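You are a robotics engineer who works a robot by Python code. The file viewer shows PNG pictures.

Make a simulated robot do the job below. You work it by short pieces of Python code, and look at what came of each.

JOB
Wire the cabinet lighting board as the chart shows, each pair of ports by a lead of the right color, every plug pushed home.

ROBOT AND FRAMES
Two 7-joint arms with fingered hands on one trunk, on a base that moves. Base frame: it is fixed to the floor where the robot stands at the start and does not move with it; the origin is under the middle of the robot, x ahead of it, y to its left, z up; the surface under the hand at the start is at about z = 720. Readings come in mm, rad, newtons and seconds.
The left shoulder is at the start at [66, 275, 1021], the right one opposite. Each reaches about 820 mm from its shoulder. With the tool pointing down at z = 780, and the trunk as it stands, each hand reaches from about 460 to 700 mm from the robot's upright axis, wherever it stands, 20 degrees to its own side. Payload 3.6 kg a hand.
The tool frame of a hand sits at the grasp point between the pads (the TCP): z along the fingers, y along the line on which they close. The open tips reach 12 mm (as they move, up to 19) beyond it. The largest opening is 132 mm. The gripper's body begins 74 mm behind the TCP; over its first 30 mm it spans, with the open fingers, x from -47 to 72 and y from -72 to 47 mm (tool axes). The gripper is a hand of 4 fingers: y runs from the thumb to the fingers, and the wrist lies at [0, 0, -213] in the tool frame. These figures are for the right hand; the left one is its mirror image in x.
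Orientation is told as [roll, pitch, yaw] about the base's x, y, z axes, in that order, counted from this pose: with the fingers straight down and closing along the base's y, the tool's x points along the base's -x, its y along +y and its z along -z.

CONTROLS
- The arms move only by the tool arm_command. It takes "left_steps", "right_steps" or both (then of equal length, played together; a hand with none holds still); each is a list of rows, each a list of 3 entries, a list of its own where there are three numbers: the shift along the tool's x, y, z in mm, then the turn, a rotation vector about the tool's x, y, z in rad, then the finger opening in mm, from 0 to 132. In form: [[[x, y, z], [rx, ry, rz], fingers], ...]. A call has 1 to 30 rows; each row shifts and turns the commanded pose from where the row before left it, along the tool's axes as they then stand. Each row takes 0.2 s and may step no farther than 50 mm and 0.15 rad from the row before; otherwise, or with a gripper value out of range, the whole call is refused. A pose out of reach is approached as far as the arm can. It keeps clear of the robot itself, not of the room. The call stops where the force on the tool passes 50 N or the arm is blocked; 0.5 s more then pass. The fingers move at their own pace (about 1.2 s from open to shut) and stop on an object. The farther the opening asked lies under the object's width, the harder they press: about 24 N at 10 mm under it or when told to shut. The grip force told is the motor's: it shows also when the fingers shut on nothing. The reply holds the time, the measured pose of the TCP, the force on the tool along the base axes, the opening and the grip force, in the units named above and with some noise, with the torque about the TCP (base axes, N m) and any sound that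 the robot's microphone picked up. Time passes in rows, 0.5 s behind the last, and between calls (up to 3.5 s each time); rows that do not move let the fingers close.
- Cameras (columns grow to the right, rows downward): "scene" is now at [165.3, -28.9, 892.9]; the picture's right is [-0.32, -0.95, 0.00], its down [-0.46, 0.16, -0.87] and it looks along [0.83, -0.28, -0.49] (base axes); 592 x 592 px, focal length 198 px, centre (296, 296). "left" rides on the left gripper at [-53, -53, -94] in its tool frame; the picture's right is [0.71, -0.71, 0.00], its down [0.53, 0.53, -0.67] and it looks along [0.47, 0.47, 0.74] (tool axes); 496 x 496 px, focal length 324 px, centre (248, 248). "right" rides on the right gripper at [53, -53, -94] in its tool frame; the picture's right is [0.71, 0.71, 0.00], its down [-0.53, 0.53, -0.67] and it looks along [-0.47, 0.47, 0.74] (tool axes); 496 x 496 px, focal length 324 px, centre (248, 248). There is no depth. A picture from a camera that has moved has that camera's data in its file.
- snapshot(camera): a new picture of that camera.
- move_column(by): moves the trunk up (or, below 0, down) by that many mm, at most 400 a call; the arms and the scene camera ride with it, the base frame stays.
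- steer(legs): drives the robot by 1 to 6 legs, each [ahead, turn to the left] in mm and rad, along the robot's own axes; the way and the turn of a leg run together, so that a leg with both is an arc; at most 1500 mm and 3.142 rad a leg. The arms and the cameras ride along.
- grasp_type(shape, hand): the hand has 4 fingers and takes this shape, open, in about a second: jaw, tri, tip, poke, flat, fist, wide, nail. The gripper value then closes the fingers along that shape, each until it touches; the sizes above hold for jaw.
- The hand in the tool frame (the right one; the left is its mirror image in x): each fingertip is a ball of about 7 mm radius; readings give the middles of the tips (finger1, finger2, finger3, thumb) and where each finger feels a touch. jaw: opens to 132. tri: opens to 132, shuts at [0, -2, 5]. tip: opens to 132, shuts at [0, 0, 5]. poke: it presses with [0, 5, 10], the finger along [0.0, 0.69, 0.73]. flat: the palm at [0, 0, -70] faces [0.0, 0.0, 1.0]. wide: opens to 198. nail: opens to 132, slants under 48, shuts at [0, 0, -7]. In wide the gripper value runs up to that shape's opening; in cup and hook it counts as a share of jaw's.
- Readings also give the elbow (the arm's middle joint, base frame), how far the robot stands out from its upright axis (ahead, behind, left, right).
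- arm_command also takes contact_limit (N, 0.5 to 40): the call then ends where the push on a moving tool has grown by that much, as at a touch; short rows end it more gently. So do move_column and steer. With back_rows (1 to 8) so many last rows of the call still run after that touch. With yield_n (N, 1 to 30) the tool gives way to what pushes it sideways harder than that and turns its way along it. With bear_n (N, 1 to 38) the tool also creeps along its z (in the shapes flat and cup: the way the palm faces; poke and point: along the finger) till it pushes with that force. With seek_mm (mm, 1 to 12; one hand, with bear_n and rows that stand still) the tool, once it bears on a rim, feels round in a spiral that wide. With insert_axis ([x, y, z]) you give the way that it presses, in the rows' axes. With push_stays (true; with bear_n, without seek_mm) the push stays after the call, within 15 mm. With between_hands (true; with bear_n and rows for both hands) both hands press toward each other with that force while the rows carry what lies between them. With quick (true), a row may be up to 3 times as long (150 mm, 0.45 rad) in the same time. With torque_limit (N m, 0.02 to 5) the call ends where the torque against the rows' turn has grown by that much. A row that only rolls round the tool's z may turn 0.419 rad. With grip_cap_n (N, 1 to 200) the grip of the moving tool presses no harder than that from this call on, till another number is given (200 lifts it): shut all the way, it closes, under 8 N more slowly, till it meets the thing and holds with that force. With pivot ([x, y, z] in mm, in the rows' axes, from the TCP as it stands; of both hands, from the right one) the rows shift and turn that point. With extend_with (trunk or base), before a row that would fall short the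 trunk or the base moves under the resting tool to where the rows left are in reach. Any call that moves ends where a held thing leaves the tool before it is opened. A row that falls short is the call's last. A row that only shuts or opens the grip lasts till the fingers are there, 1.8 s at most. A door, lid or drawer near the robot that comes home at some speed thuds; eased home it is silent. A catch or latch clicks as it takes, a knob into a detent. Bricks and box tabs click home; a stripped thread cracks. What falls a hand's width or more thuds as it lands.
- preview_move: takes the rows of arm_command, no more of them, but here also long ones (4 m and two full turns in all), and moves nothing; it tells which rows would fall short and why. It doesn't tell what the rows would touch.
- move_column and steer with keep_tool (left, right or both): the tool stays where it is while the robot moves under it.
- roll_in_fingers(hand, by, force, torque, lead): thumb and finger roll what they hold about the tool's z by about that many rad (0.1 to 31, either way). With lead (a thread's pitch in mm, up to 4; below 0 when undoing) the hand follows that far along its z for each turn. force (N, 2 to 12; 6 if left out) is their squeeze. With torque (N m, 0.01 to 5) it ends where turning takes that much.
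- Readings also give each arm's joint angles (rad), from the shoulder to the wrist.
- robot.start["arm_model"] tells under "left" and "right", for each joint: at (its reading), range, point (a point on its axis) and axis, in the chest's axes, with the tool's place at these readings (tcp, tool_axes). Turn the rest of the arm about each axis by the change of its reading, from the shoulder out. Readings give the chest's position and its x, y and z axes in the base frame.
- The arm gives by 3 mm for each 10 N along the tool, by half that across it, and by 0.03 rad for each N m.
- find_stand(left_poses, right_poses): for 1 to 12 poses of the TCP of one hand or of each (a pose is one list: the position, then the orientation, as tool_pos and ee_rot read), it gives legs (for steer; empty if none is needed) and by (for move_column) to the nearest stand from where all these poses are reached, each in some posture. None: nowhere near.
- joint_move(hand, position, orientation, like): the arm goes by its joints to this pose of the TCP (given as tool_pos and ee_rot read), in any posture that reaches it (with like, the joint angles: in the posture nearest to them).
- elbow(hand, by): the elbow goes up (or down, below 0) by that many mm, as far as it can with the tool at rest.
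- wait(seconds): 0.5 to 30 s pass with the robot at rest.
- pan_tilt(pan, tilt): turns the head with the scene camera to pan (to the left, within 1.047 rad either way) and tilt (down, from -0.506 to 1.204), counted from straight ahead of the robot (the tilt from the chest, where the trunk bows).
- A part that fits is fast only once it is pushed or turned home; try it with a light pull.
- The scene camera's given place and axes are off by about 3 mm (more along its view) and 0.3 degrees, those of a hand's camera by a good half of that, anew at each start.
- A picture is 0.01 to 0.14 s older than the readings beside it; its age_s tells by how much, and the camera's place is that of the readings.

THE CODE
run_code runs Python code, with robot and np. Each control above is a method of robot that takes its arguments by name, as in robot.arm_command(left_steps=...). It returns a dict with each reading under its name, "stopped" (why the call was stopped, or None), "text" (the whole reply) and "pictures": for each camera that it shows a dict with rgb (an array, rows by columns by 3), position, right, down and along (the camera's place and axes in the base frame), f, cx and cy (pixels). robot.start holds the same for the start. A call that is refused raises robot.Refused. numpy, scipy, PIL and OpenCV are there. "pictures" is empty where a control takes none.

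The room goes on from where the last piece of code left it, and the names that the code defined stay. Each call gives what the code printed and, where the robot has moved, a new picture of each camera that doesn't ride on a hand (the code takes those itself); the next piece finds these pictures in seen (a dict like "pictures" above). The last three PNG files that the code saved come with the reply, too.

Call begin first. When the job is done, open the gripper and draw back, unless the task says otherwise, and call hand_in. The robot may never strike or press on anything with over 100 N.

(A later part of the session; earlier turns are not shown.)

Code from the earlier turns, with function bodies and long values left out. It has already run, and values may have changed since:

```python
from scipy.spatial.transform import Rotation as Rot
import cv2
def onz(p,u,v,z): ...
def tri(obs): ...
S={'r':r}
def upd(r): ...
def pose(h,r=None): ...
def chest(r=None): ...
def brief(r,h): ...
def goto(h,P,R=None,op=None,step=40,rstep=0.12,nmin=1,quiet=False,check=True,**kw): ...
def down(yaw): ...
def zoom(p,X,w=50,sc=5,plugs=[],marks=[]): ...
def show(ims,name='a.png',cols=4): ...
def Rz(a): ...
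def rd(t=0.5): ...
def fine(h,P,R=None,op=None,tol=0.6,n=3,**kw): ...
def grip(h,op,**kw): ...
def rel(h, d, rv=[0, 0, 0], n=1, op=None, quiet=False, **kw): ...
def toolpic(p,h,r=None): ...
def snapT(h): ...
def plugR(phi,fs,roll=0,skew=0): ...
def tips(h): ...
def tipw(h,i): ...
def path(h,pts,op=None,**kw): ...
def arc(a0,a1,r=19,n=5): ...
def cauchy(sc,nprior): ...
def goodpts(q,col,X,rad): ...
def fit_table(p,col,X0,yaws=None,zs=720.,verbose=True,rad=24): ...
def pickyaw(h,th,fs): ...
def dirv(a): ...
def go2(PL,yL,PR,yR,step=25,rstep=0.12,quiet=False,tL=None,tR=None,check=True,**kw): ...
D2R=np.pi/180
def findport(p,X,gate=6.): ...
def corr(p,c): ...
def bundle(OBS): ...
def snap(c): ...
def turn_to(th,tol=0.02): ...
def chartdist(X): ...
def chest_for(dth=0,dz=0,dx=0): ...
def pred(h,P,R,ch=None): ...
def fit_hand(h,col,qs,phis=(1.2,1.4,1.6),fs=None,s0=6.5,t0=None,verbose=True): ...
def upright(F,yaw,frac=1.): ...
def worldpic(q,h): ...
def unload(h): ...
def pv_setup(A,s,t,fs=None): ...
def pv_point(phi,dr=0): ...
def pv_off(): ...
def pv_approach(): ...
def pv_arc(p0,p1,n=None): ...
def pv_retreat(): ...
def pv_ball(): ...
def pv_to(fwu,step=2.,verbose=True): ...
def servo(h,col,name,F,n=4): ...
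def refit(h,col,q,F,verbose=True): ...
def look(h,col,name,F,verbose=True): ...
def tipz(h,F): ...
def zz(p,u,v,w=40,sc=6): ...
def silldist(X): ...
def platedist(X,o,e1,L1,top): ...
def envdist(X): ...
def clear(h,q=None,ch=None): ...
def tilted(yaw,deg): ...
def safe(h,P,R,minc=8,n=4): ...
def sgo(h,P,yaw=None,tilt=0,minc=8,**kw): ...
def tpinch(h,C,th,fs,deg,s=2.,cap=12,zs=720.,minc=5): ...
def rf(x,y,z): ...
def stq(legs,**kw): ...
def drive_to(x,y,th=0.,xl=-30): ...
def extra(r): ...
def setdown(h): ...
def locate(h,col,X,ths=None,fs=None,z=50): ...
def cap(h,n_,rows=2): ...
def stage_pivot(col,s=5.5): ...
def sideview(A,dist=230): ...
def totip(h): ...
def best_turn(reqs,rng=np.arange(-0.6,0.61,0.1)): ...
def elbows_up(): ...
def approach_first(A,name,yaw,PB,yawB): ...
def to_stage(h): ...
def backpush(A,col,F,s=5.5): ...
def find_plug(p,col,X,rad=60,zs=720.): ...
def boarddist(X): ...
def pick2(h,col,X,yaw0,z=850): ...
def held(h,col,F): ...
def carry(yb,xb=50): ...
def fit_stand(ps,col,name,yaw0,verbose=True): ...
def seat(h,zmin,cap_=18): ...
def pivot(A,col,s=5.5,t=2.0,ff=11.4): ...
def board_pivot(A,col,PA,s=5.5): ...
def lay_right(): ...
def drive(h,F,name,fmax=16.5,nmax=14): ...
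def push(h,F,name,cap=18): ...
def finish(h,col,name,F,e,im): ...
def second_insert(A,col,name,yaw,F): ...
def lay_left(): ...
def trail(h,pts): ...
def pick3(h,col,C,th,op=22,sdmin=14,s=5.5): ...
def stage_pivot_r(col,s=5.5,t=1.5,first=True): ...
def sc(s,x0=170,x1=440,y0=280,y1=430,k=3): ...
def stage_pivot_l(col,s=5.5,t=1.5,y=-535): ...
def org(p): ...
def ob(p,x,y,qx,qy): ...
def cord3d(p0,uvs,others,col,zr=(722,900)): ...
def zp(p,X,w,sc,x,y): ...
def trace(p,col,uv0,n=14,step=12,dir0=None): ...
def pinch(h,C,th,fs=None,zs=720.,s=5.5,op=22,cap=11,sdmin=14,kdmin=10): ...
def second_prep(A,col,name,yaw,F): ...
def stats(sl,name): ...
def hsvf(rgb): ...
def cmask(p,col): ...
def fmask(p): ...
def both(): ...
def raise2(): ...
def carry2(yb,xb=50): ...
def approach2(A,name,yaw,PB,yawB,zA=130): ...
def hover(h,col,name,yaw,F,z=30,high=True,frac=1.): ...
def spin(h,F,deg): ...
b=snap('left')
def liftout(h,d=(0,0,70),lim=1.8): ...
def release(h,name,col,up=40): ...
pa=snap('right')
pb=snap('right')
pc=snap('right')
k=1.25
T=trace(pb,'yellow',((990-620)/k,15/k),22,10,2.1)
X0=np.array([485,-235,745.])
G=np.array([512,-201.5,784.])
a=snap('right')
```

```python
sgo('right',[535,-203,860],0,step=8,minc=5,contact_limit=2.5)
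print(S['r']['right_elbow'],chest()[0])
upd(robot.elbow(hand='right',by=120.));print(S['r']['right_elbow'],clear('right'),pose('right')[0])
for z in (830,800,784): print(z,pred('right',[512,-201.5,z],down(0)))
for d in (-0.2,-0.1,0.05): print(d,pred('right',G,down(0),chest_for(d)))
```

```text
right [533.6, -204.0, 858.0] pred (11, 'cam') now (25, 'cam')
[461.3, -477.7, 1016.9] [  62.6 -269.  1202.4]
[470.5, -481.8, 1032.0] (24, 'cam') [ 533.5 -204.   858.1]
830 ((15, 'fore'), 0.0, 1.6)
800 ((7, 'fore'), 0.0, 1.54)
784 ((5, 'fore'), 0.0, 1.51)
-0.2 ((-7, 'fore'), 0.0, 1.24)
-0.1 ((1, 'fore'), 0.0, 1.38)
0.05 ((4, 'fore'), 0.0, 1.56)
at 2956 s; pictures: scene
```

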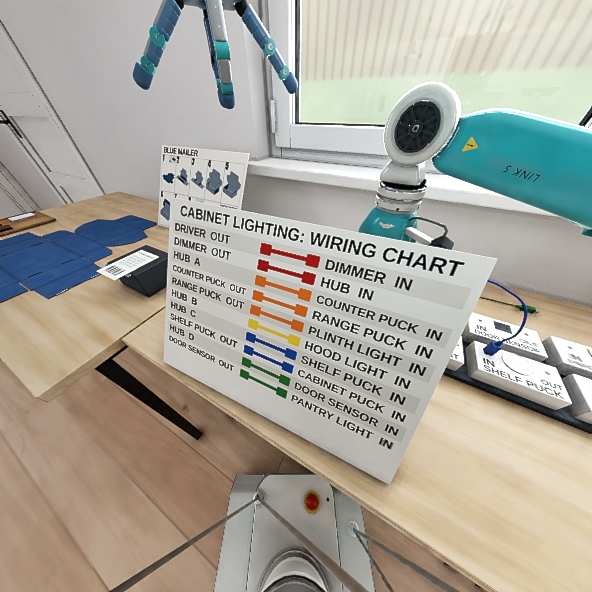

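```python
sgo('right',[560,-205,870],10*D2R,step=8,contact_limit=2.5)
sgo('right',[565,-205,950],40*D2R,step=12)
sgo('right',[555,-205,950],178*D2R,step=12)
upd(robot.elbow(hand='right',by=120.));print(S['r']['right_elbow'],clear('right'))
for d in (-0.2,-0.1,0,0.05): print(d,pred('right',G,down(178*D2R),chest_for(d)))
print('loop A');T=trace(pb,'orange',((950-620)/k,141/k),22,11,3.14)
WA=cord3d(pb,T,[pa,pc],'orange',(770,900))
print('loop counterOUT');T=trace(pb,'orange',((815-620)/k,158/k),16,12,3.4)
WB=cord3d(pb,T,[pa,pc],'orange',(770,900))
```

```text
right [562.2, -203.2, 871.5] pred (33, 'cam') now (60, 'cam')
right [565.5, -205.6, 949.5] pred (55, 'fing') now (53, 'fing')
right [554.0, -204.2, 949.5] pred (27, 'fing') now (25, 'fing')
[524.8, -470.4, 1272.9] (25, 'fing')
-0.2 ((33, 'hand'), 0.0, 1.25)
-0.1 ((33, 'hand'), 0.0, 1.39)
0 ((33, 'hand'), 0.0, 1.52)
0.05 ((33, 'hand'), 0.0, 1.58)
loop A
(264, 113) [ 543.8 -233.4  806. ] -3.6
(253, 114) [ 544.3 -225.9  806. ] -2.7
(242, 113) [ 544.5 -218.2  801.5] -1.7
(231, 113) [ 545.  -210.4  799. ] -1.6
(220, 112) [ 546.  -202.4  794.5] -1.7
(209, 110) [ 547.6 -194.5  791.5] -1.5
(199, 106) [ 552.  -188.3  792. ] 0.1
(191, 99) [ 557.9 -184.   793.5] -1.0
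(185, 89) [ 564.6 -181.8  794. ] -0.3
(184, 78) [ 576.6 -188.9  819.5] 4.0
(190, 69) [ 595.9 -210.1  899. ] 5.0
(200, 65) [ 595.5 -213.3  893.5] 4.9
(210, 62) [ 573.3 -200.1  771.5] 4.0
(221, 61) [ 575.2 -209.3  783. ] 4.0
(232, 61) [ 575.4 -217.3  791. ] 4.1
(243, 61) [ 575.  -224.7  795.5] 4.0
(254, 58) [ 576.5 -231.9  802.5] 3.4
(265, 56) [ 578.5 -238.6  811. ] -1.7
(274, 49) [ 581.4 -244.2  813.5] 0.3
loop counterOUT
(156, 126) [ 549.3 -159.2  811. ] -3.6
(145, 123) [ 565.6 -168.1  852. ] -1.2
(134, 117) [ 571.  -165.7  857.5] -1.6
(122, 114) [ 580.5 -171.3  882. ] -3.7
(111, 117) [ 578.9 -163.7  878.5] -3.2
(101, 123) [ 546.3 -101.9  771. ] -4.5
(94, 134) [ 545.9 -104.   791.5] -1.5
(87, 143) [ 565.9 -140.7  869. ] -1.9
(80, 153) [ 565.6 -141.2  880. ] -0.8
(68, 154) [ 555.7 -115.3  850.5] -1.2
(57, 150) [ 559.5 -110.9  852. ] -2.4
(46, 145) [ 561.5 -101.9  845.5] -1.3
(36, 139) [ 568.8 -105.   855. ] -1.6
(26, 132) [571.5 -96.7 848. ] -1.8
(14, 128) [573.8 -89.2 845. ] 1.8
(5, 135) [550.5 -18.2 770. ] 3.0
(1, 147) [550.1 -30.8 796. ] 4.1
at 2965 s; pictures: scene
```

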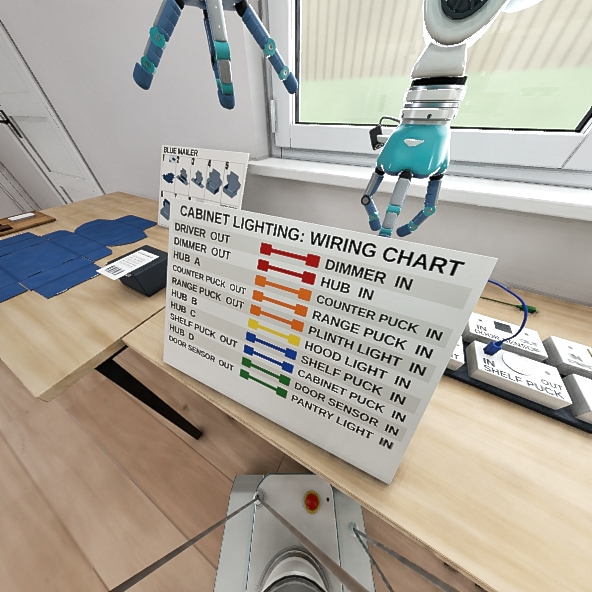

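```python
sgo('right',[540,-202,890],178*D2R,step=10,op=24,contact_limit=2.5)
sgo('right',[514,-202,845],178*D2R,step=8,contact_limit=2.5);rd();a=snap('right')
r=goto('right',G+[0,0,14],down(178*D2R),step=4,contact_limit=2,quiet=True);rd();b=snap('right');brief(S['r'],'right')
show([zoom(x,G-[0,0,5],150,2,[],[G-[0,0,5]]) for x in (a,b)])
```

```text
right [538.3, -203.8, 889.7] pred (31, 'fing') now (41, 'fing')
right [513.7, -201.7, 848.2] pred (35, 'hand') now (34, 'hand')
right pos [514.8, -200.5, 794.6] rot [-0.001, -0.001, 3.11] F [1.1, -0.7, -0.6] op 24.5 gf 0.0 elb [519.4, -437.6, 1181.2] stop None
at 2975 s; pictures: scene, a.png
```

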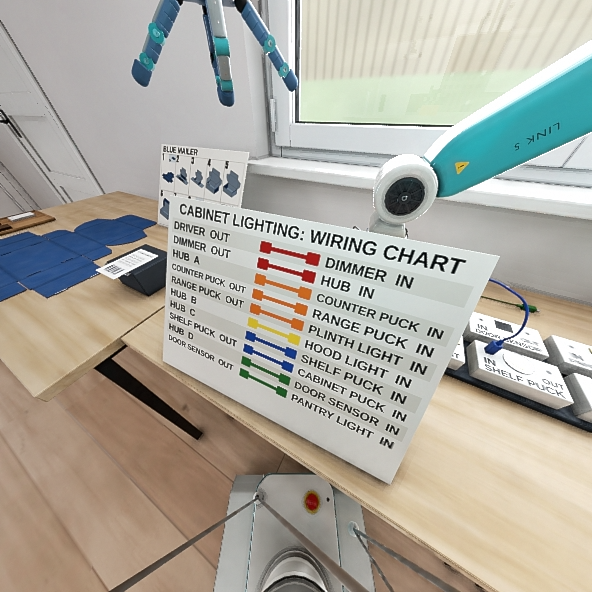

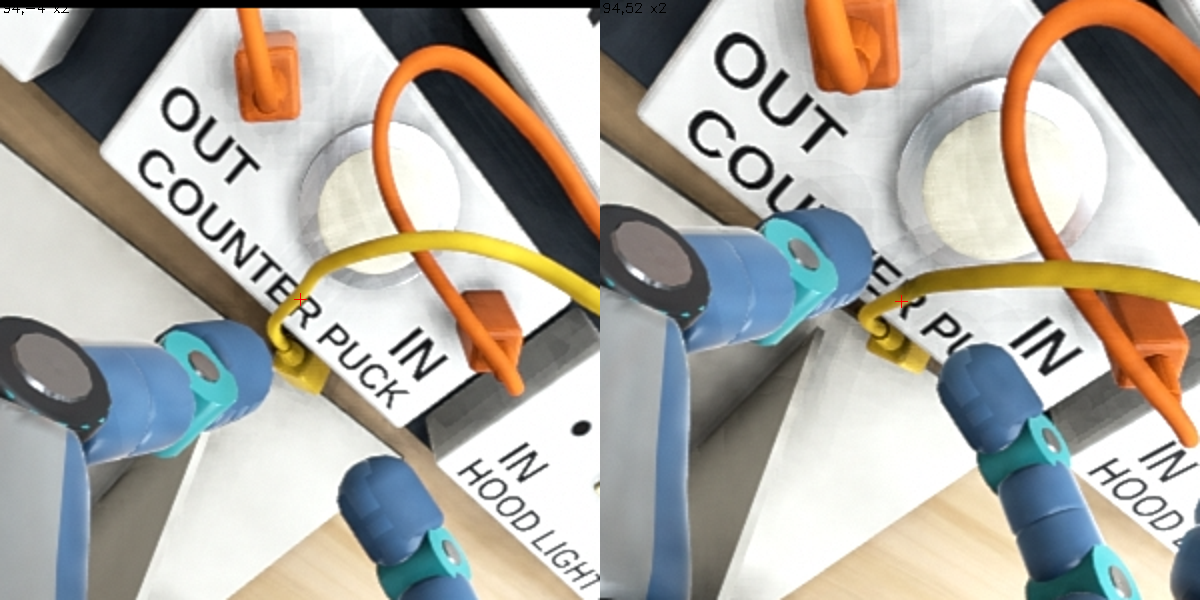

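```python
fine('right',G+[1,0,0],down(178*D2R),tol=0.8,n=2,step=4,contact_limit=2)
r=grip('right',0,grip_cap_n=10,n=3);a=snap('right')
st=liftout('right',(4,-4,35),2.0);b=snap('right')
show([a['rgb'][:400],b['rgb'][:400]])
```

```text
right pos [514.3, -200.1, 781.4] rot [-0.002, 0.006, 3.11] F [-0.8, 0.1, -0.8] op 0.1 gf 9.8 elb [522.0, -431.7, 1173.2] stop None
  tips [[91.3, -0.4, -5.4], [0.1, 2.7, 8.3], [-91.2, -0.7, -5.2], [-0.2, -6.9, 7.2]] None
lift [516.7, -206.8, 817.5] [0.11, -0.37, -0.2] None
at 2982 s; pictures: scene, a.png
```

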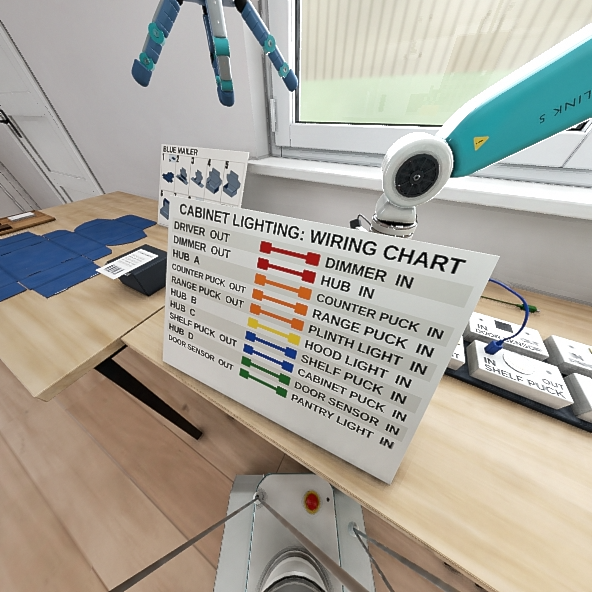

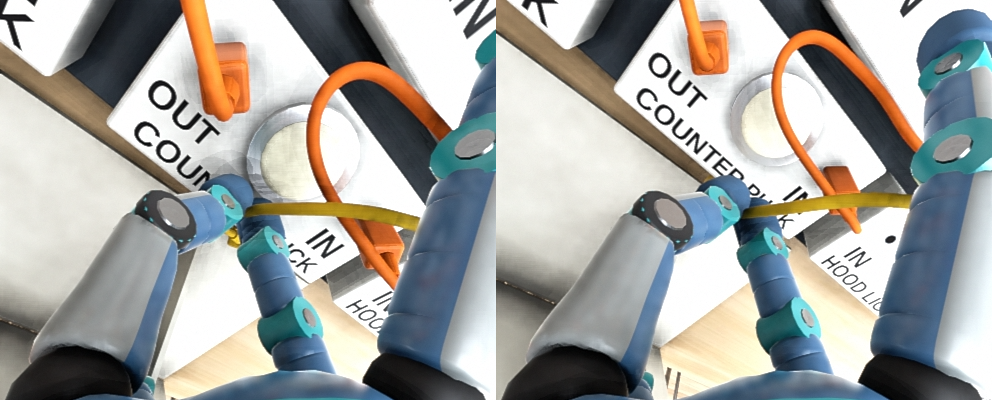

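```python
show([zoom(a,(335,210),45,6),zoom(b,(345,205),45,6)])
```

```text
at 2982 s; pictures: a.png
```

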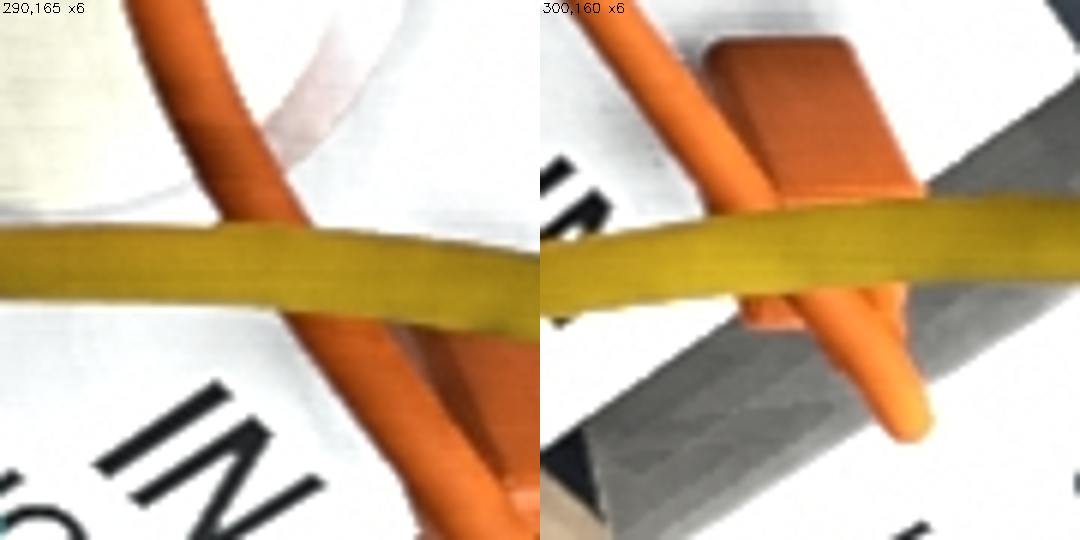

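```python
ims=[]
for P,y in [([522,-225,890],180),([565,-280,930],200),([624,-290,950],225),([695,-300,925],255)]:
    r=sgo('right',P,y*D2R,step=7,contact_limit=2);hd=r.get('heard');st=r['stopped'];rd();print(S['r']['right_mean force'],st,hd)
    ims.append(snap('right')['rgb'][:400,50:450])
    if st: break
show(ims)
```

```text
right [521.2, -225.6, 889.8] pred (38, 'hand') now (43, 'hand')
[0.19, 0.06, -0.1] None None
right [566.2, -276.9, 931.9] pred (53, 'hand') now (71, 'fing')
[-0.03, -0.23, -0.42] None None
right [623.0, -291.2, 950.0] pred (86, 'fing') now (137, 'fing')
[-0.26, -0.25, -0.11] None None
right [696.7, -301.2, 923.4] pred (86, 'hand') now (85, 'hand')
[0.2, -0.13, 0.06] None None
at 3000 s; pictures: scene, a.png
```

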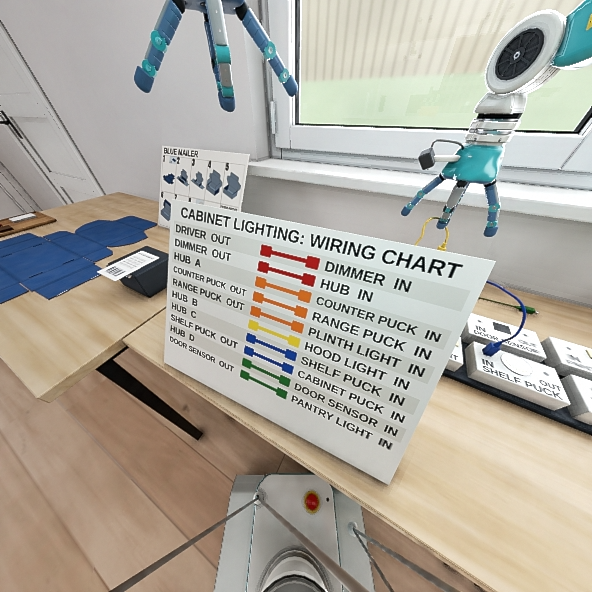

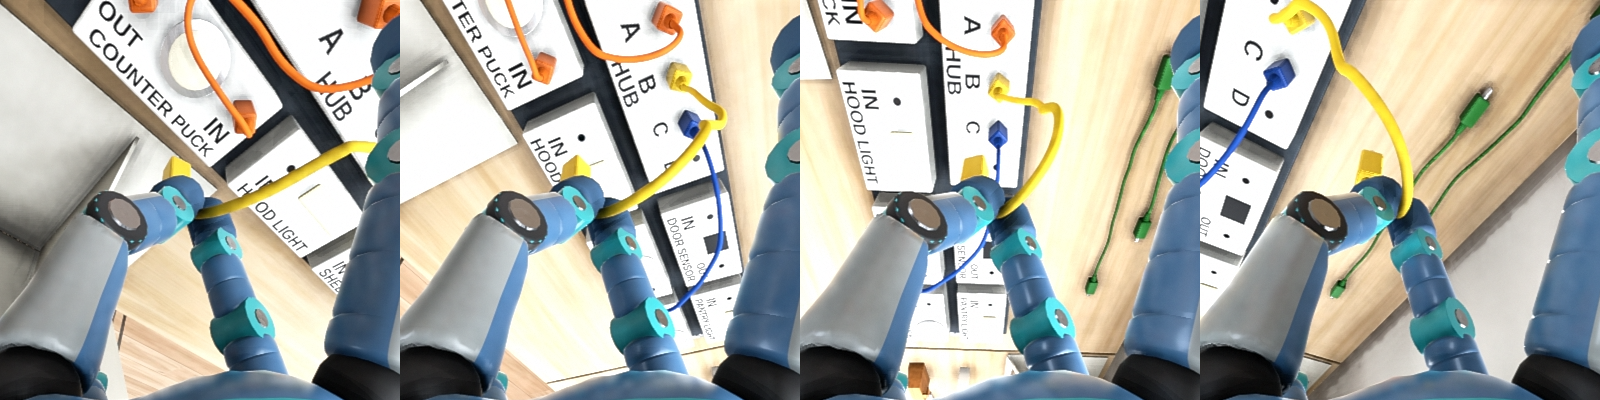

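```python
ims=[]
for P,y in [([714,-385,860],265),([714,-385,812],268),([713,-368,790],268),([712,-345,768],268)]:
    r=sgo('right',P,y*D2R,step=5,contact_limit=2);hd=r.get('heard');st=r['stopped'];rd();print(S['r']['right_mean force'],st,hd)
    ims.append(snap('right')['rgb'][:400,50:450])
    if st: break
show(ims)
```

```text
right [714.4, -383.7, 862.0] pred (57, 'hand') now (57, 'hand')
[-0.08, 0.31, 0.15] None None
right [715.3, -382.7, 810.9] pred (57, 'hand') now (56, 'hand')
[-0.22, 0.07, 0.26] None None
right [711.6, -369.4, 790.8] pred (57, 'hand') now (61, 'hand')
[-0.25, -0.13, -0.01] None None
right [712.5, -344.3, 767.8] pred (61, 'hand') now (60, 'hand')
[0.29, 0.12, 0.36] None None
at 3014 s; pictures: scene, a.png
```

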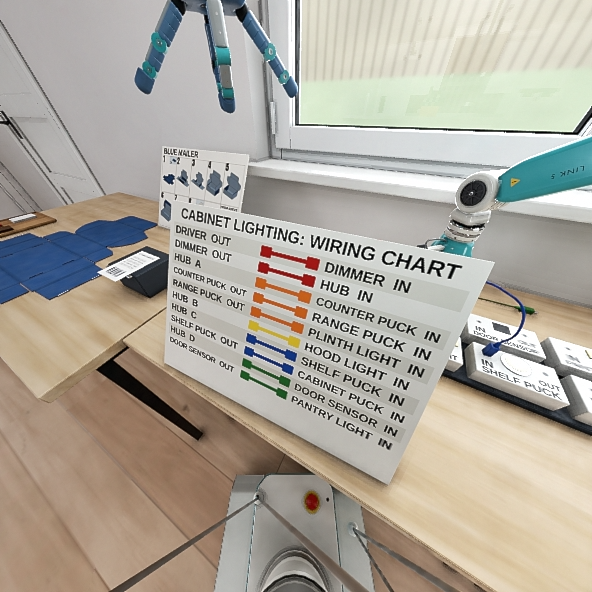

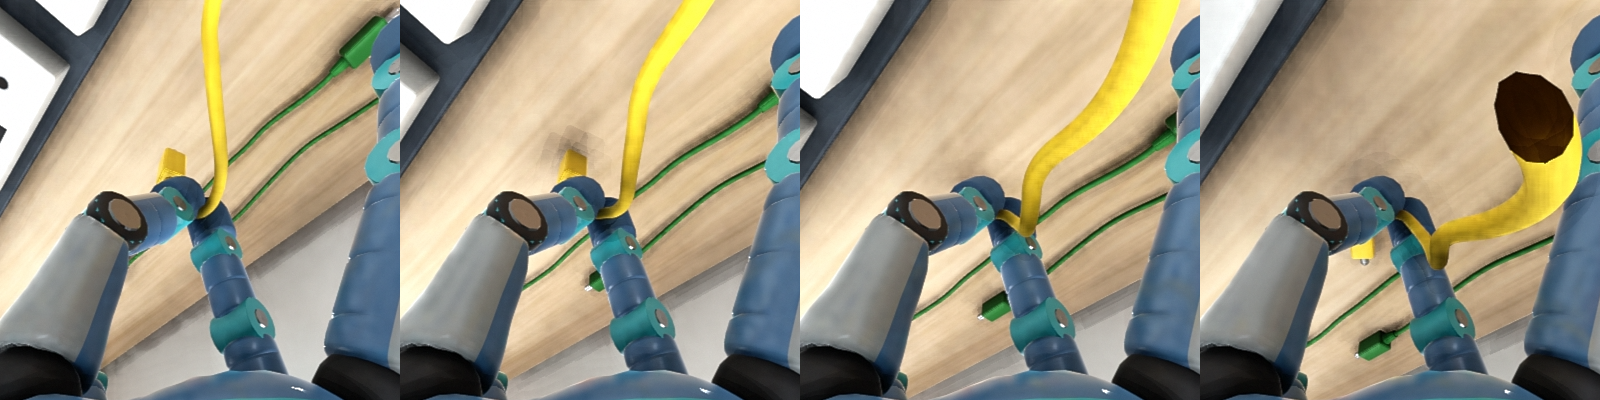

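```python
grip('right',30,n=3)
st=liftout('right',(6,-8,70));a=snap('right');assert not st
st=liftout('right',(0,-10,70));b=snap('right');assert not st
sgo('right',[700,-380,935],180*D2R,step=12,contact_limit=2.5)
sgo('right',[700,-385,930],90*D2R,step=12,contact_limit=2.5);rd();c=snap('right')
show([a['rgb'],b['rgb'],c['rgb']])
```

```text
right pos [712.6, -344.8, 767.9] rot [-0.005, 0.001, -1.607] F [0.5, 0.1, -0.8] op 30.8 gf 0.1 elb [520.2, -498.3, 1132.0] stop None
  tips [[95.7, -0.6, -9.8], [0.7, 21.9, 4.9], [-96.2, 0.2, -9.9], [0.7, -22.0, 4.7]] None
lift [718.5, -354.4, 839.6] [0.01, 0.28, 0.16] None   
lift [717.3, -363.5, 909.1] [0.27, -0.03, -0.34] None   
right [701.4, -380.5, 933.8] pred (13, 'fing') now (12, 'fing')
right [699.3, -383.8, 930.9] pred (17, 'fing') now (79, 'cam')
at 3030 s; pictures: scene, a.png
```

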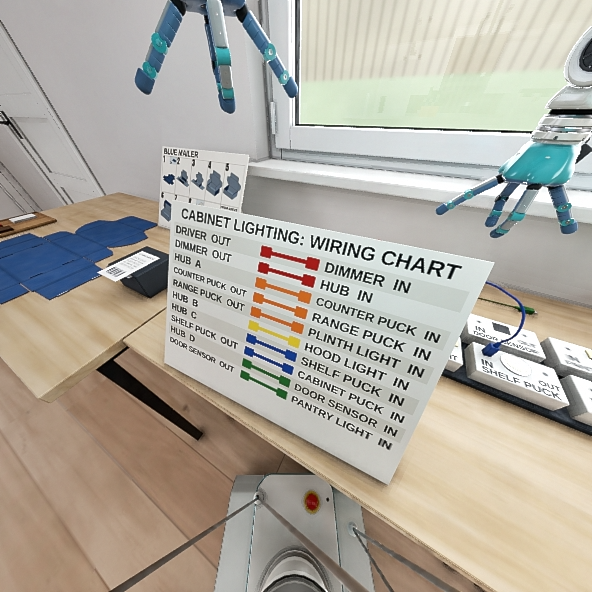

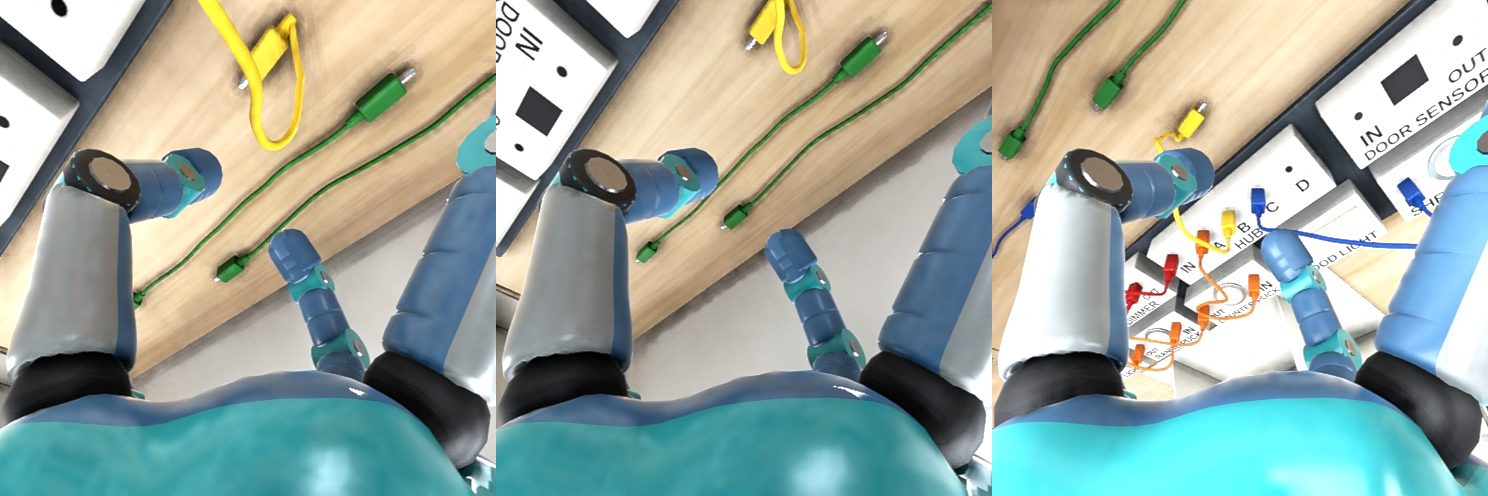

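```python
X=onz(c,198,124,726);print(X)
C,th=fit_table(c,'yellow',X)
sgo('right',[700,-345,880],95*D2R,step=10,contact_limit=2);rd();d=snap('right')
T=trace(a,'yellow',(222,22),22,13,0.95)
W=cord3d(a,T,[b,c,d],'yellow',(722,880))
show([zoom(c,C,50,5,[(C,Rz(th))]),d['rgb']])
```

```text
[ 705.668 -322.645  726.   ]
yellow at 705.5 -323.8 dir -87.9 score 70/134
right [701.1, -345.4, 878.3] pred (39, 'cam') now (39, 'cam')
(222, 22) [ 670.6 -310.3  853. ] 3.4
(228, 33) [ 672.9 -310.8  854. ] 3.3
(236, 44) [ 675.2 -311.   855. ] 3.2
(244, 54) [ 677.8 -311.3  855. ] 3.2
(254, 63) [ 700.4 -330.3  722. ] -8.1
(266, 58) [ 703.6 -323.6  724. ] -14.7
(272, 47) [ 702.4 -317.4  722. ] -12.7
(278, 35) [ 701.2 -311.1  722. ] -9.2
(288, 26) [ 701.8 -304.7  722. ] -6.5
(291, 14) [ 684.3 -299.5  825. ] -1.2
at 3034 s; pictures: scene, a.png
```

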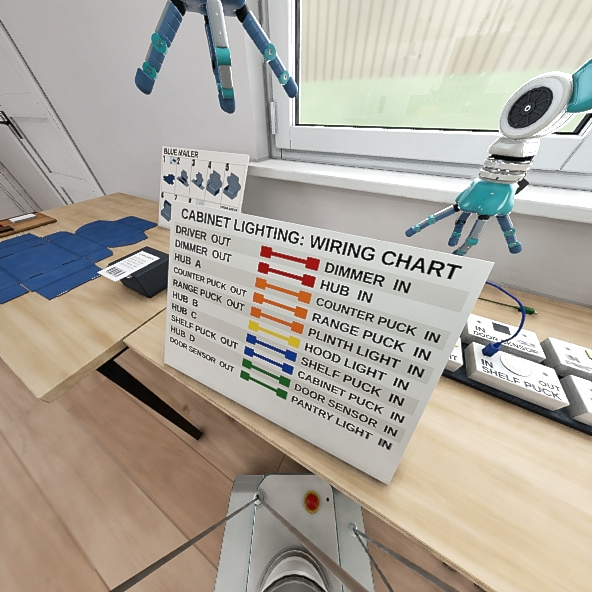

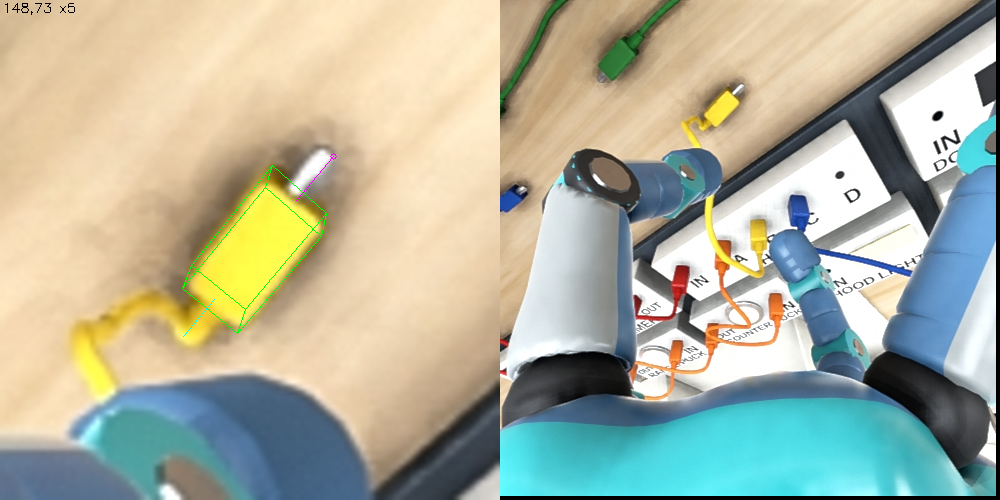

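```python
Cy,thy=C,th
W=cord3d(a,[(210,6),(232,35),(248,60),(256,90),(257,120),(268,143),(283,143),(296,122),(299,98),(298,70)],[b,c,d],'yellow',(735,880))
```

```text
(210, 6) [ 667.1 -310.   852. ] 3.3
(232, 35) [ 673.6 -310.5  854. ] 3.2
(248, 60) [ 679.3 -311.5  854.5] 3.1
(256, 90) [ 707.3 -335.9  744. ] -4.9
(257, 120) [ 688.  -317.9  861.5] -6.8
(268, 143) [ 717.6 -339.5  791.5] -1.3
(283, 143) [ 698.6 -319.   855.5] 3.1
(296, 122) [ 722.1 -325.4  785. ] -3.1
(299, 98) [ 719.9 -319.4  769.5] 4.1
(298, 70) [ 715.4 -313.1  749.5] 3.8
at 3034 s; pictures: none, as the robot has not moved
```

```python
sgo('right',[672,-290,905],135*D2R,step=10,contact_limit=2);rd();pa=snap('right')
sgo('right',[680,-280,905],45*D2R,step=10,contact_limit=2);rd();pb=snap('right')
show([cv2.resize(x['rgb'][:300,60:440],None,fx=2,fy=2,interpolation=cv2.INTER_CUBIC) for x in (pa,pb)])
```

```text
right [670.9, -290.9, 908.1] pred (40, 'cam') now (66, 'cam')
right [680.4, -279.2, 904.1] pred (67, 'cam') now (68, 'fing')
at 3041 s; pictures: scene, a.png
```

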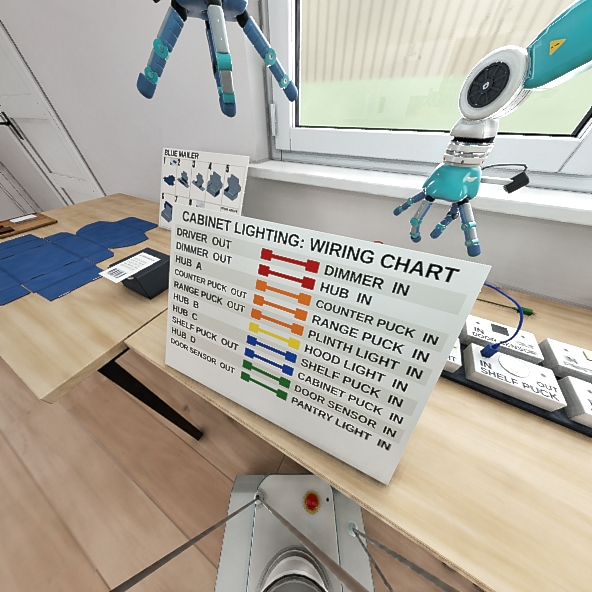

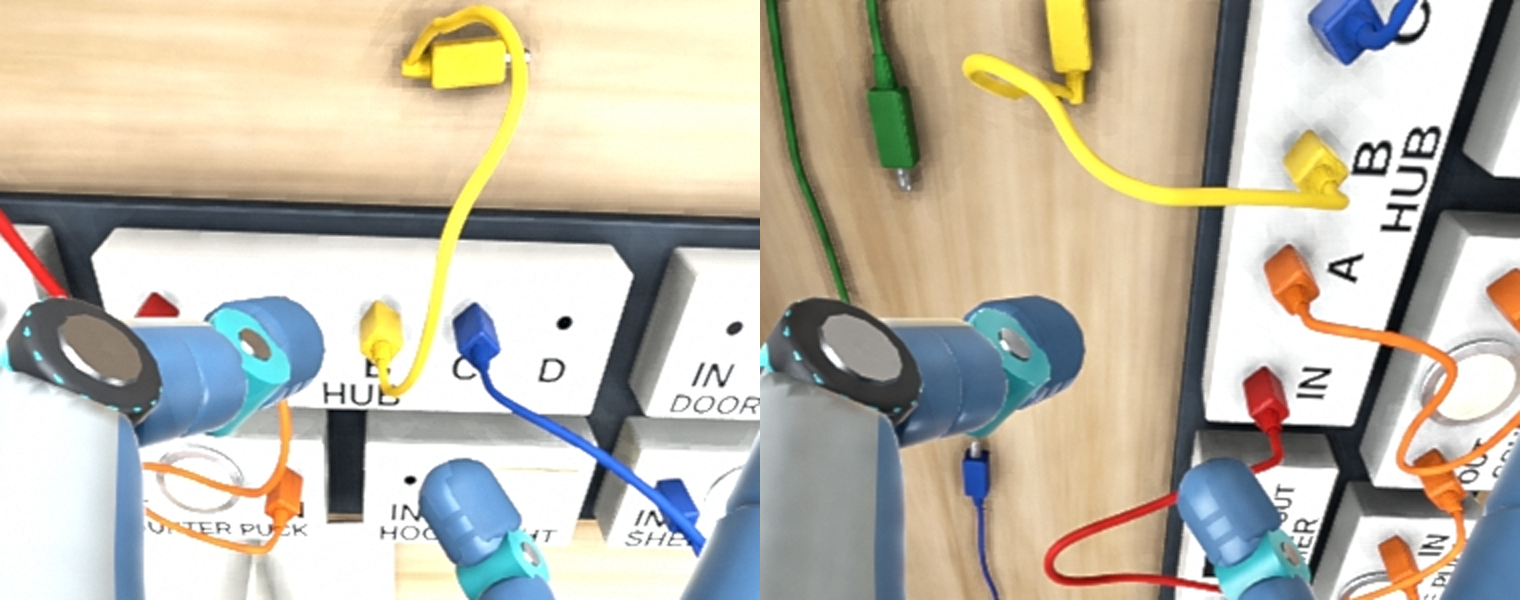

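```python
uv=np.array([(410,380),(433,315),(446,245),(470,193),(497,145),(517,100),(518,55),(500,20),(470,17),(435,27),(415,52)])/2+[60,0]
W=cord3d(pa,uv,[pb,a,b],'yellow',(728,880))
```

```text
(265, 190) [ 659.6 -298.8  866. ] 7.2
(276, 158) [ 678.7 -303.2  870. ] -3.8
(283, 122) [ 683.4 -307.9  842. ] -10.3
(295, 96) [ 687.6 -316.2  816. ] -2.5
(308, 72) [ 695.7 -324.7  800.5] -10.0
(318, 50) [ 710.9 -324.7  823. ] -4.4
(319, 28) [ 717.4 -327.   804.5] -4.3
(310, 10) [ 722.9 -324.2  786.5] -2.8
(295, 8) [ 721.2 -318.8  762.5] 2.0
(278, 14) [ 716.2 -310.2  737.5] -0.8
(268, 26) [ 708.3 -304.2  730. ] -2.3
at 3041 s; pictures: none, as the robot has not moved
```

```python
sgo('right',[700,-420,905],90*D2R,step=12,contact_limit=2)
grip('right',0,grip_cap_n=6,n=12);rd(6)
T=tips('right');print(T)
R=Rot.from_rotvec([-9*D2R,0,0]).as_matrix()@down(90*D2R)
i=int(np.argmax([(R@t)[1] for t in T]));off=R@T[i];print(i,off,[(R@t).round(0) for t in T])
tgt=np.array([Cy[0]-1,Cy[1]-1,738.5])
sgo('right',tgt-off+[0,-35,45],90*D2R,[-9*D2R,0,0],step=10,contact_limit=2)
sgo('right',tgt-off+[0,-35,10],90*D2R,[-9*D2R,0,0],step=6,contact_limit=2)
r=goto('right',tgt-off+[0,0,8],R,step=5,contact_limit=2,quiet=True);rd()
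print(tipw('right',i),tgt)
show([snap('right')['rgb']])
```

```text
right [697.4, -420.2, 906.0] pred (55, 'cam') now (60, 'cam')
right pos [697.3, -420.0, 905.7] rot [0.002, 0.0, 1.572] F [0.3, 0.0, 0.1] op 0.0 gf 6.1 elb [515.2, -596.9, 1262.9] stop None
  tips [[75.3, 0.4, 4.9], [0.0, 6.0, 5.2], [-76.2, -0.2, 4.6], [0.7, -3.8, 4.6]] None
[[ 75.3   0.4   4.9]
 [  0.    6.    5.2]
 [-74.6   0.3   4.1]
 [  0.7  -3.8   4.6]]
2 [ -0.3   73.04 -15.72] [array([ -0., -75.,   7.]), array([-6., -1., -5.]), array([ -0.,  73., -16.]), array([ 4., -1., -4.])]
right [707.8, -435.1, 798.6] pred (30, 'cam') now (28, 'cam')
right [704.2, -430.1, 762.3] pred (30, 'cam') now (45, 'cam')
[ 702.733 -325.46   749.189] [ 704.493 -324.759  738.5  ]
at 3066 s; pictures: scene, a.png
```

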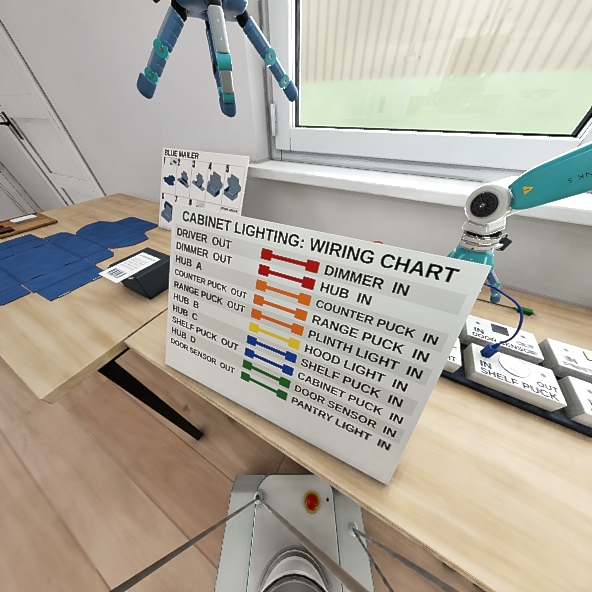

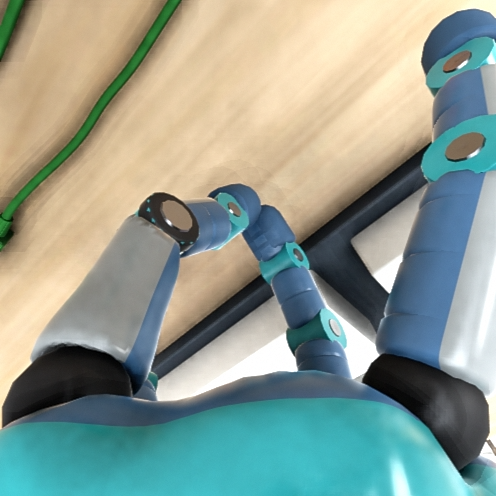

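```python
d=tgt-tipw('right',i);rel('right',[d[0],d[1],-4],n=2,quiet=True);rd()
r=rel('right',[0,0,-9],n=6,contact_limit=2,quiet=True);r=rd();print(tipw('right',i),r['right_mean force'],r.get('right_touch'))
assert 735.5<tipw('right',i)[2]<742 and r.get('right_touch')
if r['right_mean force'][2]<1.5: rel('right',[0,0,-0.8],quiet=True);r=rd();print(r['right_mean force'])
for j in range(4):
    r=rel('right',[1,-27,0],n=6,quiet=True);r=rd();print(tipw('right',i).round(1),r['right_mean force'],r.get('right_touch'),r.get('heard'))
    if abs(r['right_mean force'][1])>3.5 or not r.get('right_touch'): break
```

```text
right pos [706.5, -397.4, 754.5] rot [0.006, 0.155, 1.573] F [-0.3, 0.1, 1.0] op 0.0 gf 6.2 elb [520.5, -499.6, 1140.9] stop stopped in row 6 (right hand): the force on the tool changed by as much as was asked; the commanded pose now lies on the row's line, as far along as the tool got
[ 706.205 -323.1    737.513] [0.17, 0.05, 0.82] [None, None, [-77.5, 0.2, 8.8], None]
[0.29, -0.38, 3.05]
[ 708.5 -349.2  736.7] [-0.15, -0.26, -0.21] None None
at 3072 s; pictures: scene
```

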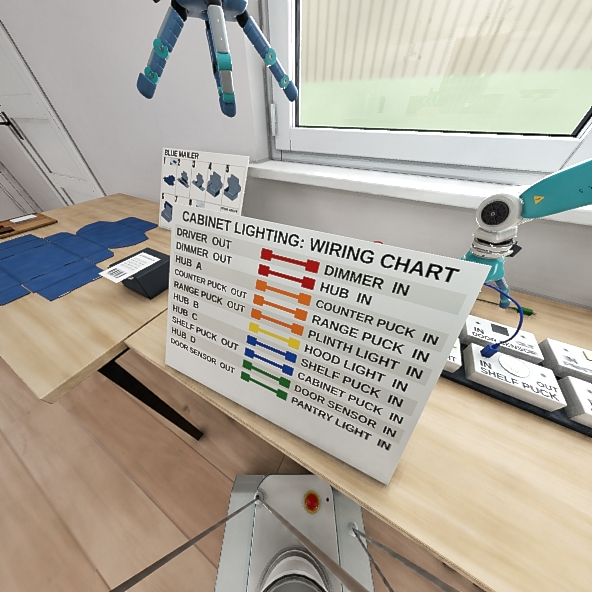

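```python
rel('right',[0,-10,10],n=2,quiet=True)
print(pred('left',[640,-170,980],down(150*D2R)))
try:
    sgo('left',[580,-80,1080],140*D2R,step=20)
    sgo('left',[640,-170,990],150*D2R,step=15)
except Exception as ex: print(ex)
rd();p=snap('left');show([cv2.resize(p['rgb'],None,fx=2,fy=2,interpolation=cv2.INTER_CUBIC)])
```

```text
((78, 'fing'), 55.9, 0.19)
left hand would fall short: row 8 (row 8: the arm would meet the robot's body; short by 17.0 mm and 0.017 rad; no clear posture reaches the last pose from here; it does with the base 100.0 mm ahead and 0.0 to the left; it does with the tool turned by [0.017, -0.262, 0.0] rad about the base axes; with extend_with the robot looks for a place from which the rows are in reach)
left fingertips at the last pose, as now bent (base frame): [[507.0, -19.0, 1089.0], [568.0, -95.0, 1075.0], [654.0, -142.0, 1089.0], [593.0, -66.0, 1075.0]]
at 3074 s; pictures: scene, a.png
```

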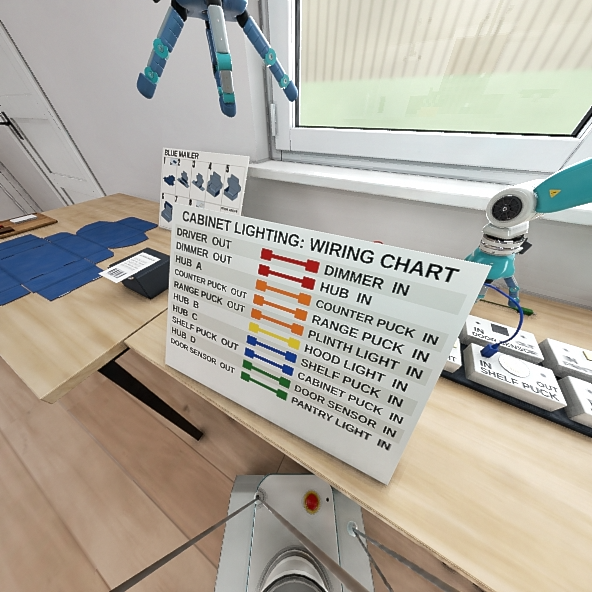

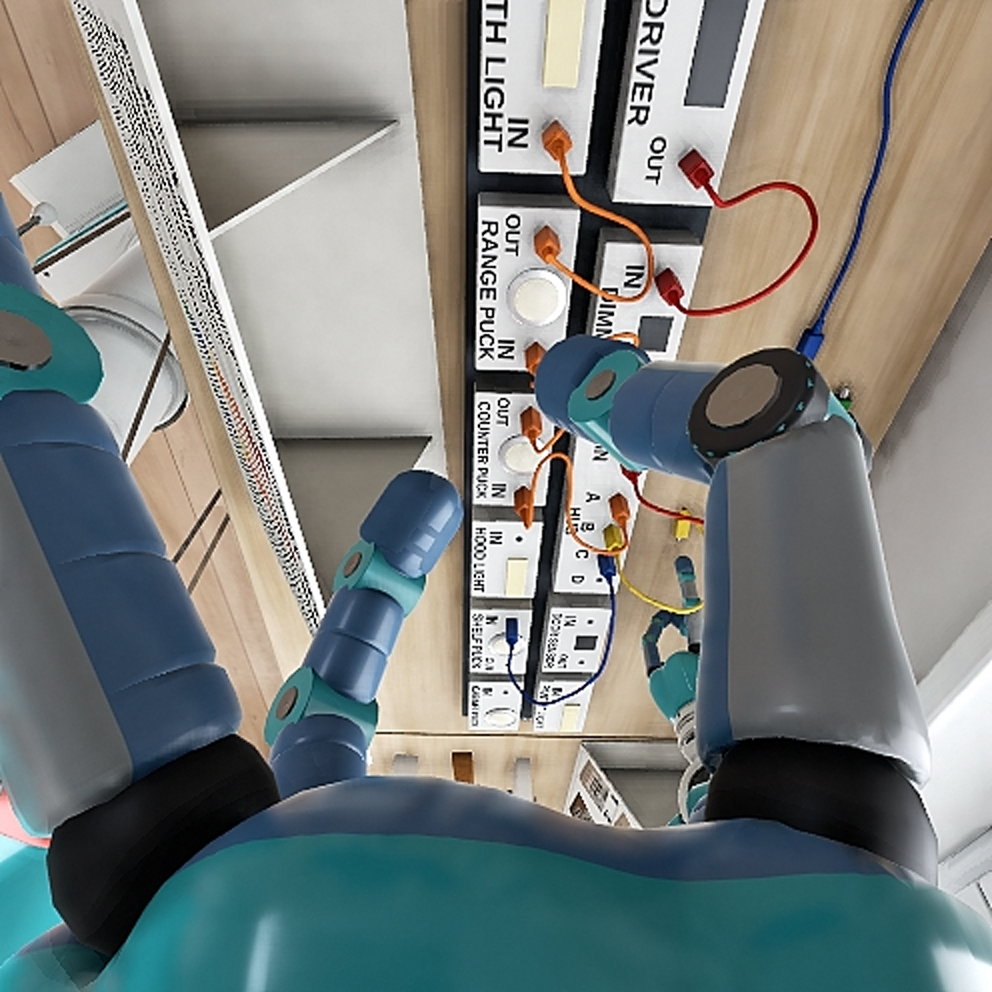

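```python
print(onz(p,683/2,522/2,726))
def ftip(X,step=4,lim=2.5):
    d=np.array(X,float)-tipw('right',i);r=rel('right',d,n=int(np.linalg.norm(d)/step)+1,contact_limit=lim,quiet=True);st=r['stopped'];r=rd()
    print(tipw('right',i).round(1),r['right_mean force'],r.get('right_touch'),r.get('heard'));return st
ftip([701,-350,746]);ftip([700,-289,746]);ftip([705,-288,729.5],2)
ims=[zoom(snap('left'),[705,-340,740],55,4)]
for y in (-315,-345,-375,-405):
    st=ftip([706,y,729.5],4,3);ims.append(zoom(snap('left'),[705,-340,740],55,4))
    if st: break
show(ims[:4]);show(ims[-2:],'b.png')
```

```text
[ 702.655 -318.464  726.   ]
[ 700.4 -350.   745.8] [0.31, 0.18, -0.03] None None
[ 702.  -290.   744.6] [-0.23, 0.3, 0.06] None None
[ 702.7 -287.1  729.9] [0.05, 0.25, 0.2] None None
[ 706.8 -316.   730.2] [-0.18, 0.18, -0.04] None None
[ 704.9 -344.5  730.8] [-0.3, 0.16, 0.3] None None
[ 706.4 -375.   728.7] [-0.08, 0.24, 0.26] None None
[ 705.8 -405.5  730.4] [-0.11, 0.44, 0.25] None None
at 3095 s; pictures: scene, a.png, b.png
```

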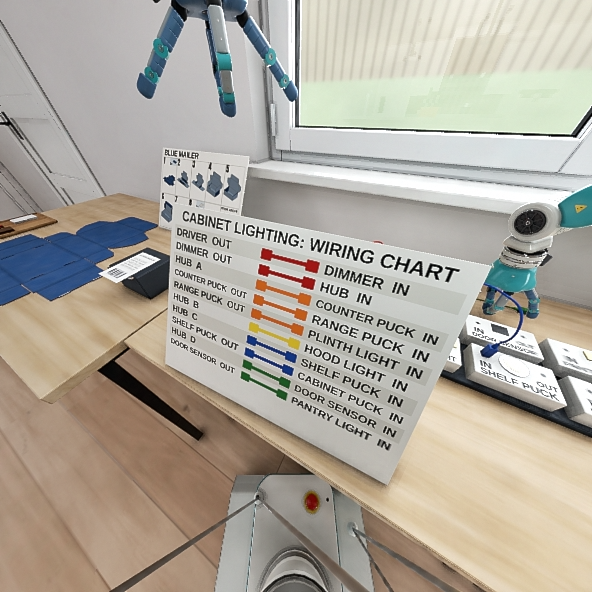

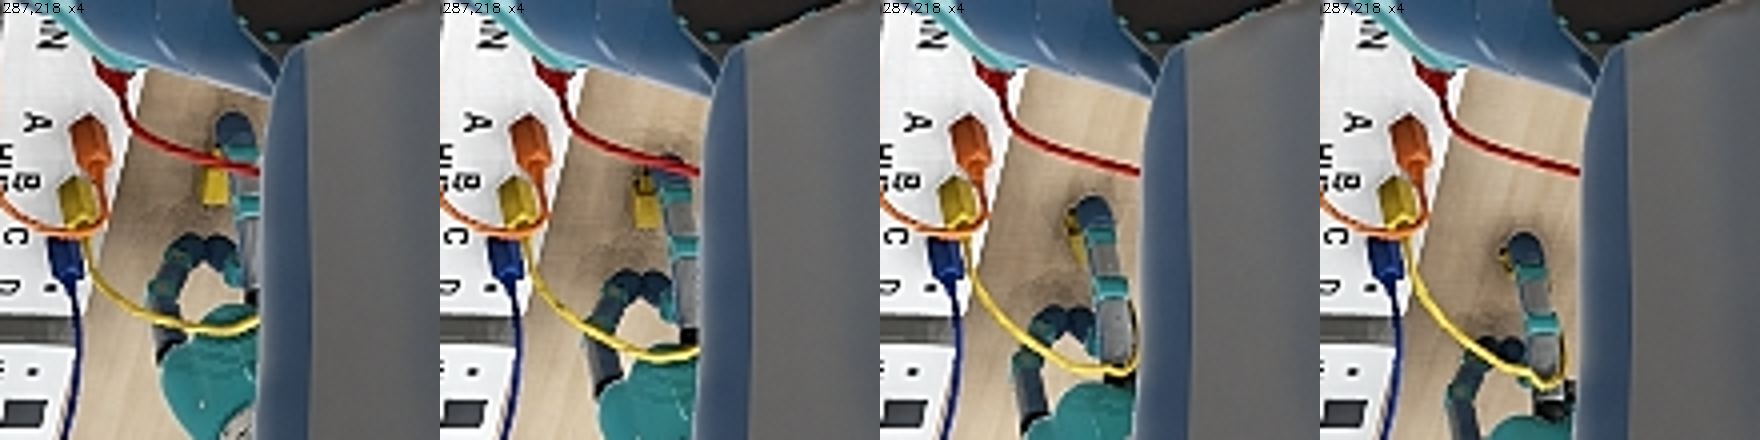

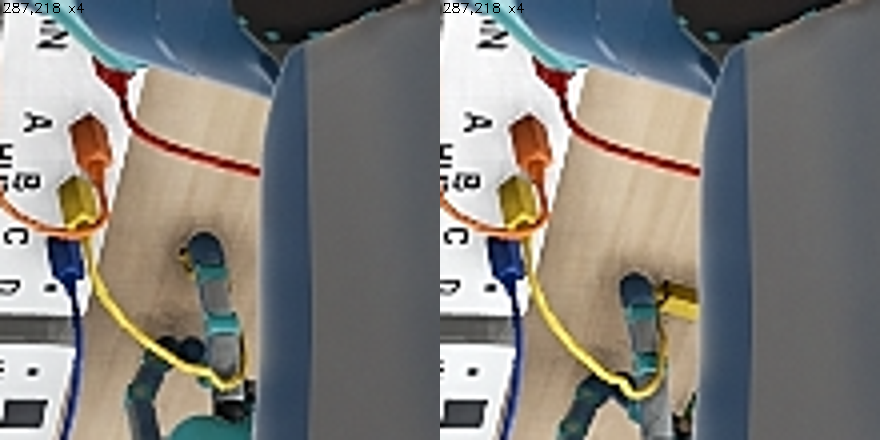

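```python
ftip([699,-407,742],3);ftip([700,-470,748],5);ftip([700,-485,800],6)
sgo('right',[690,-480,880],90*D2R,step=12,contact_limit=2);totip('right')
sgo('right',[685,-400,900],45*D2R,step=12,contact_limit=2);rd();pb=snap('right')
sgo('right',[675,-385,900],125*D2R,step=12,contact_limit=2);rd();pa=snap('right')
show([cv2.resize(x['rgb'][:300,60:440],None,fx=2,fy=2,interpolation=cv2.INTER_CUBIC) for x in (pa,pb)])
```

```text
[ 698.9 -406.7  738.9] [-0.07, 0.34, -0.01] None None
[ 701.  -469.9  749.5] [0.31, -0.16, -0.21] None None
[ 699.9 -485.7  798.3] [-0.15, 0.05, -0.18] None None
right [689.5, -476.1, 878.7] pred (32, 'cam') now (52, 'cam')
right [684.7, -401.3, 900.6] pred (58, 'fing') now (58, 'fing')
right [674.1, -386.3, 900.2] pred (55, 'cam') now (56, 'cam')
at 3120 s; pictures: scene, a.png
```

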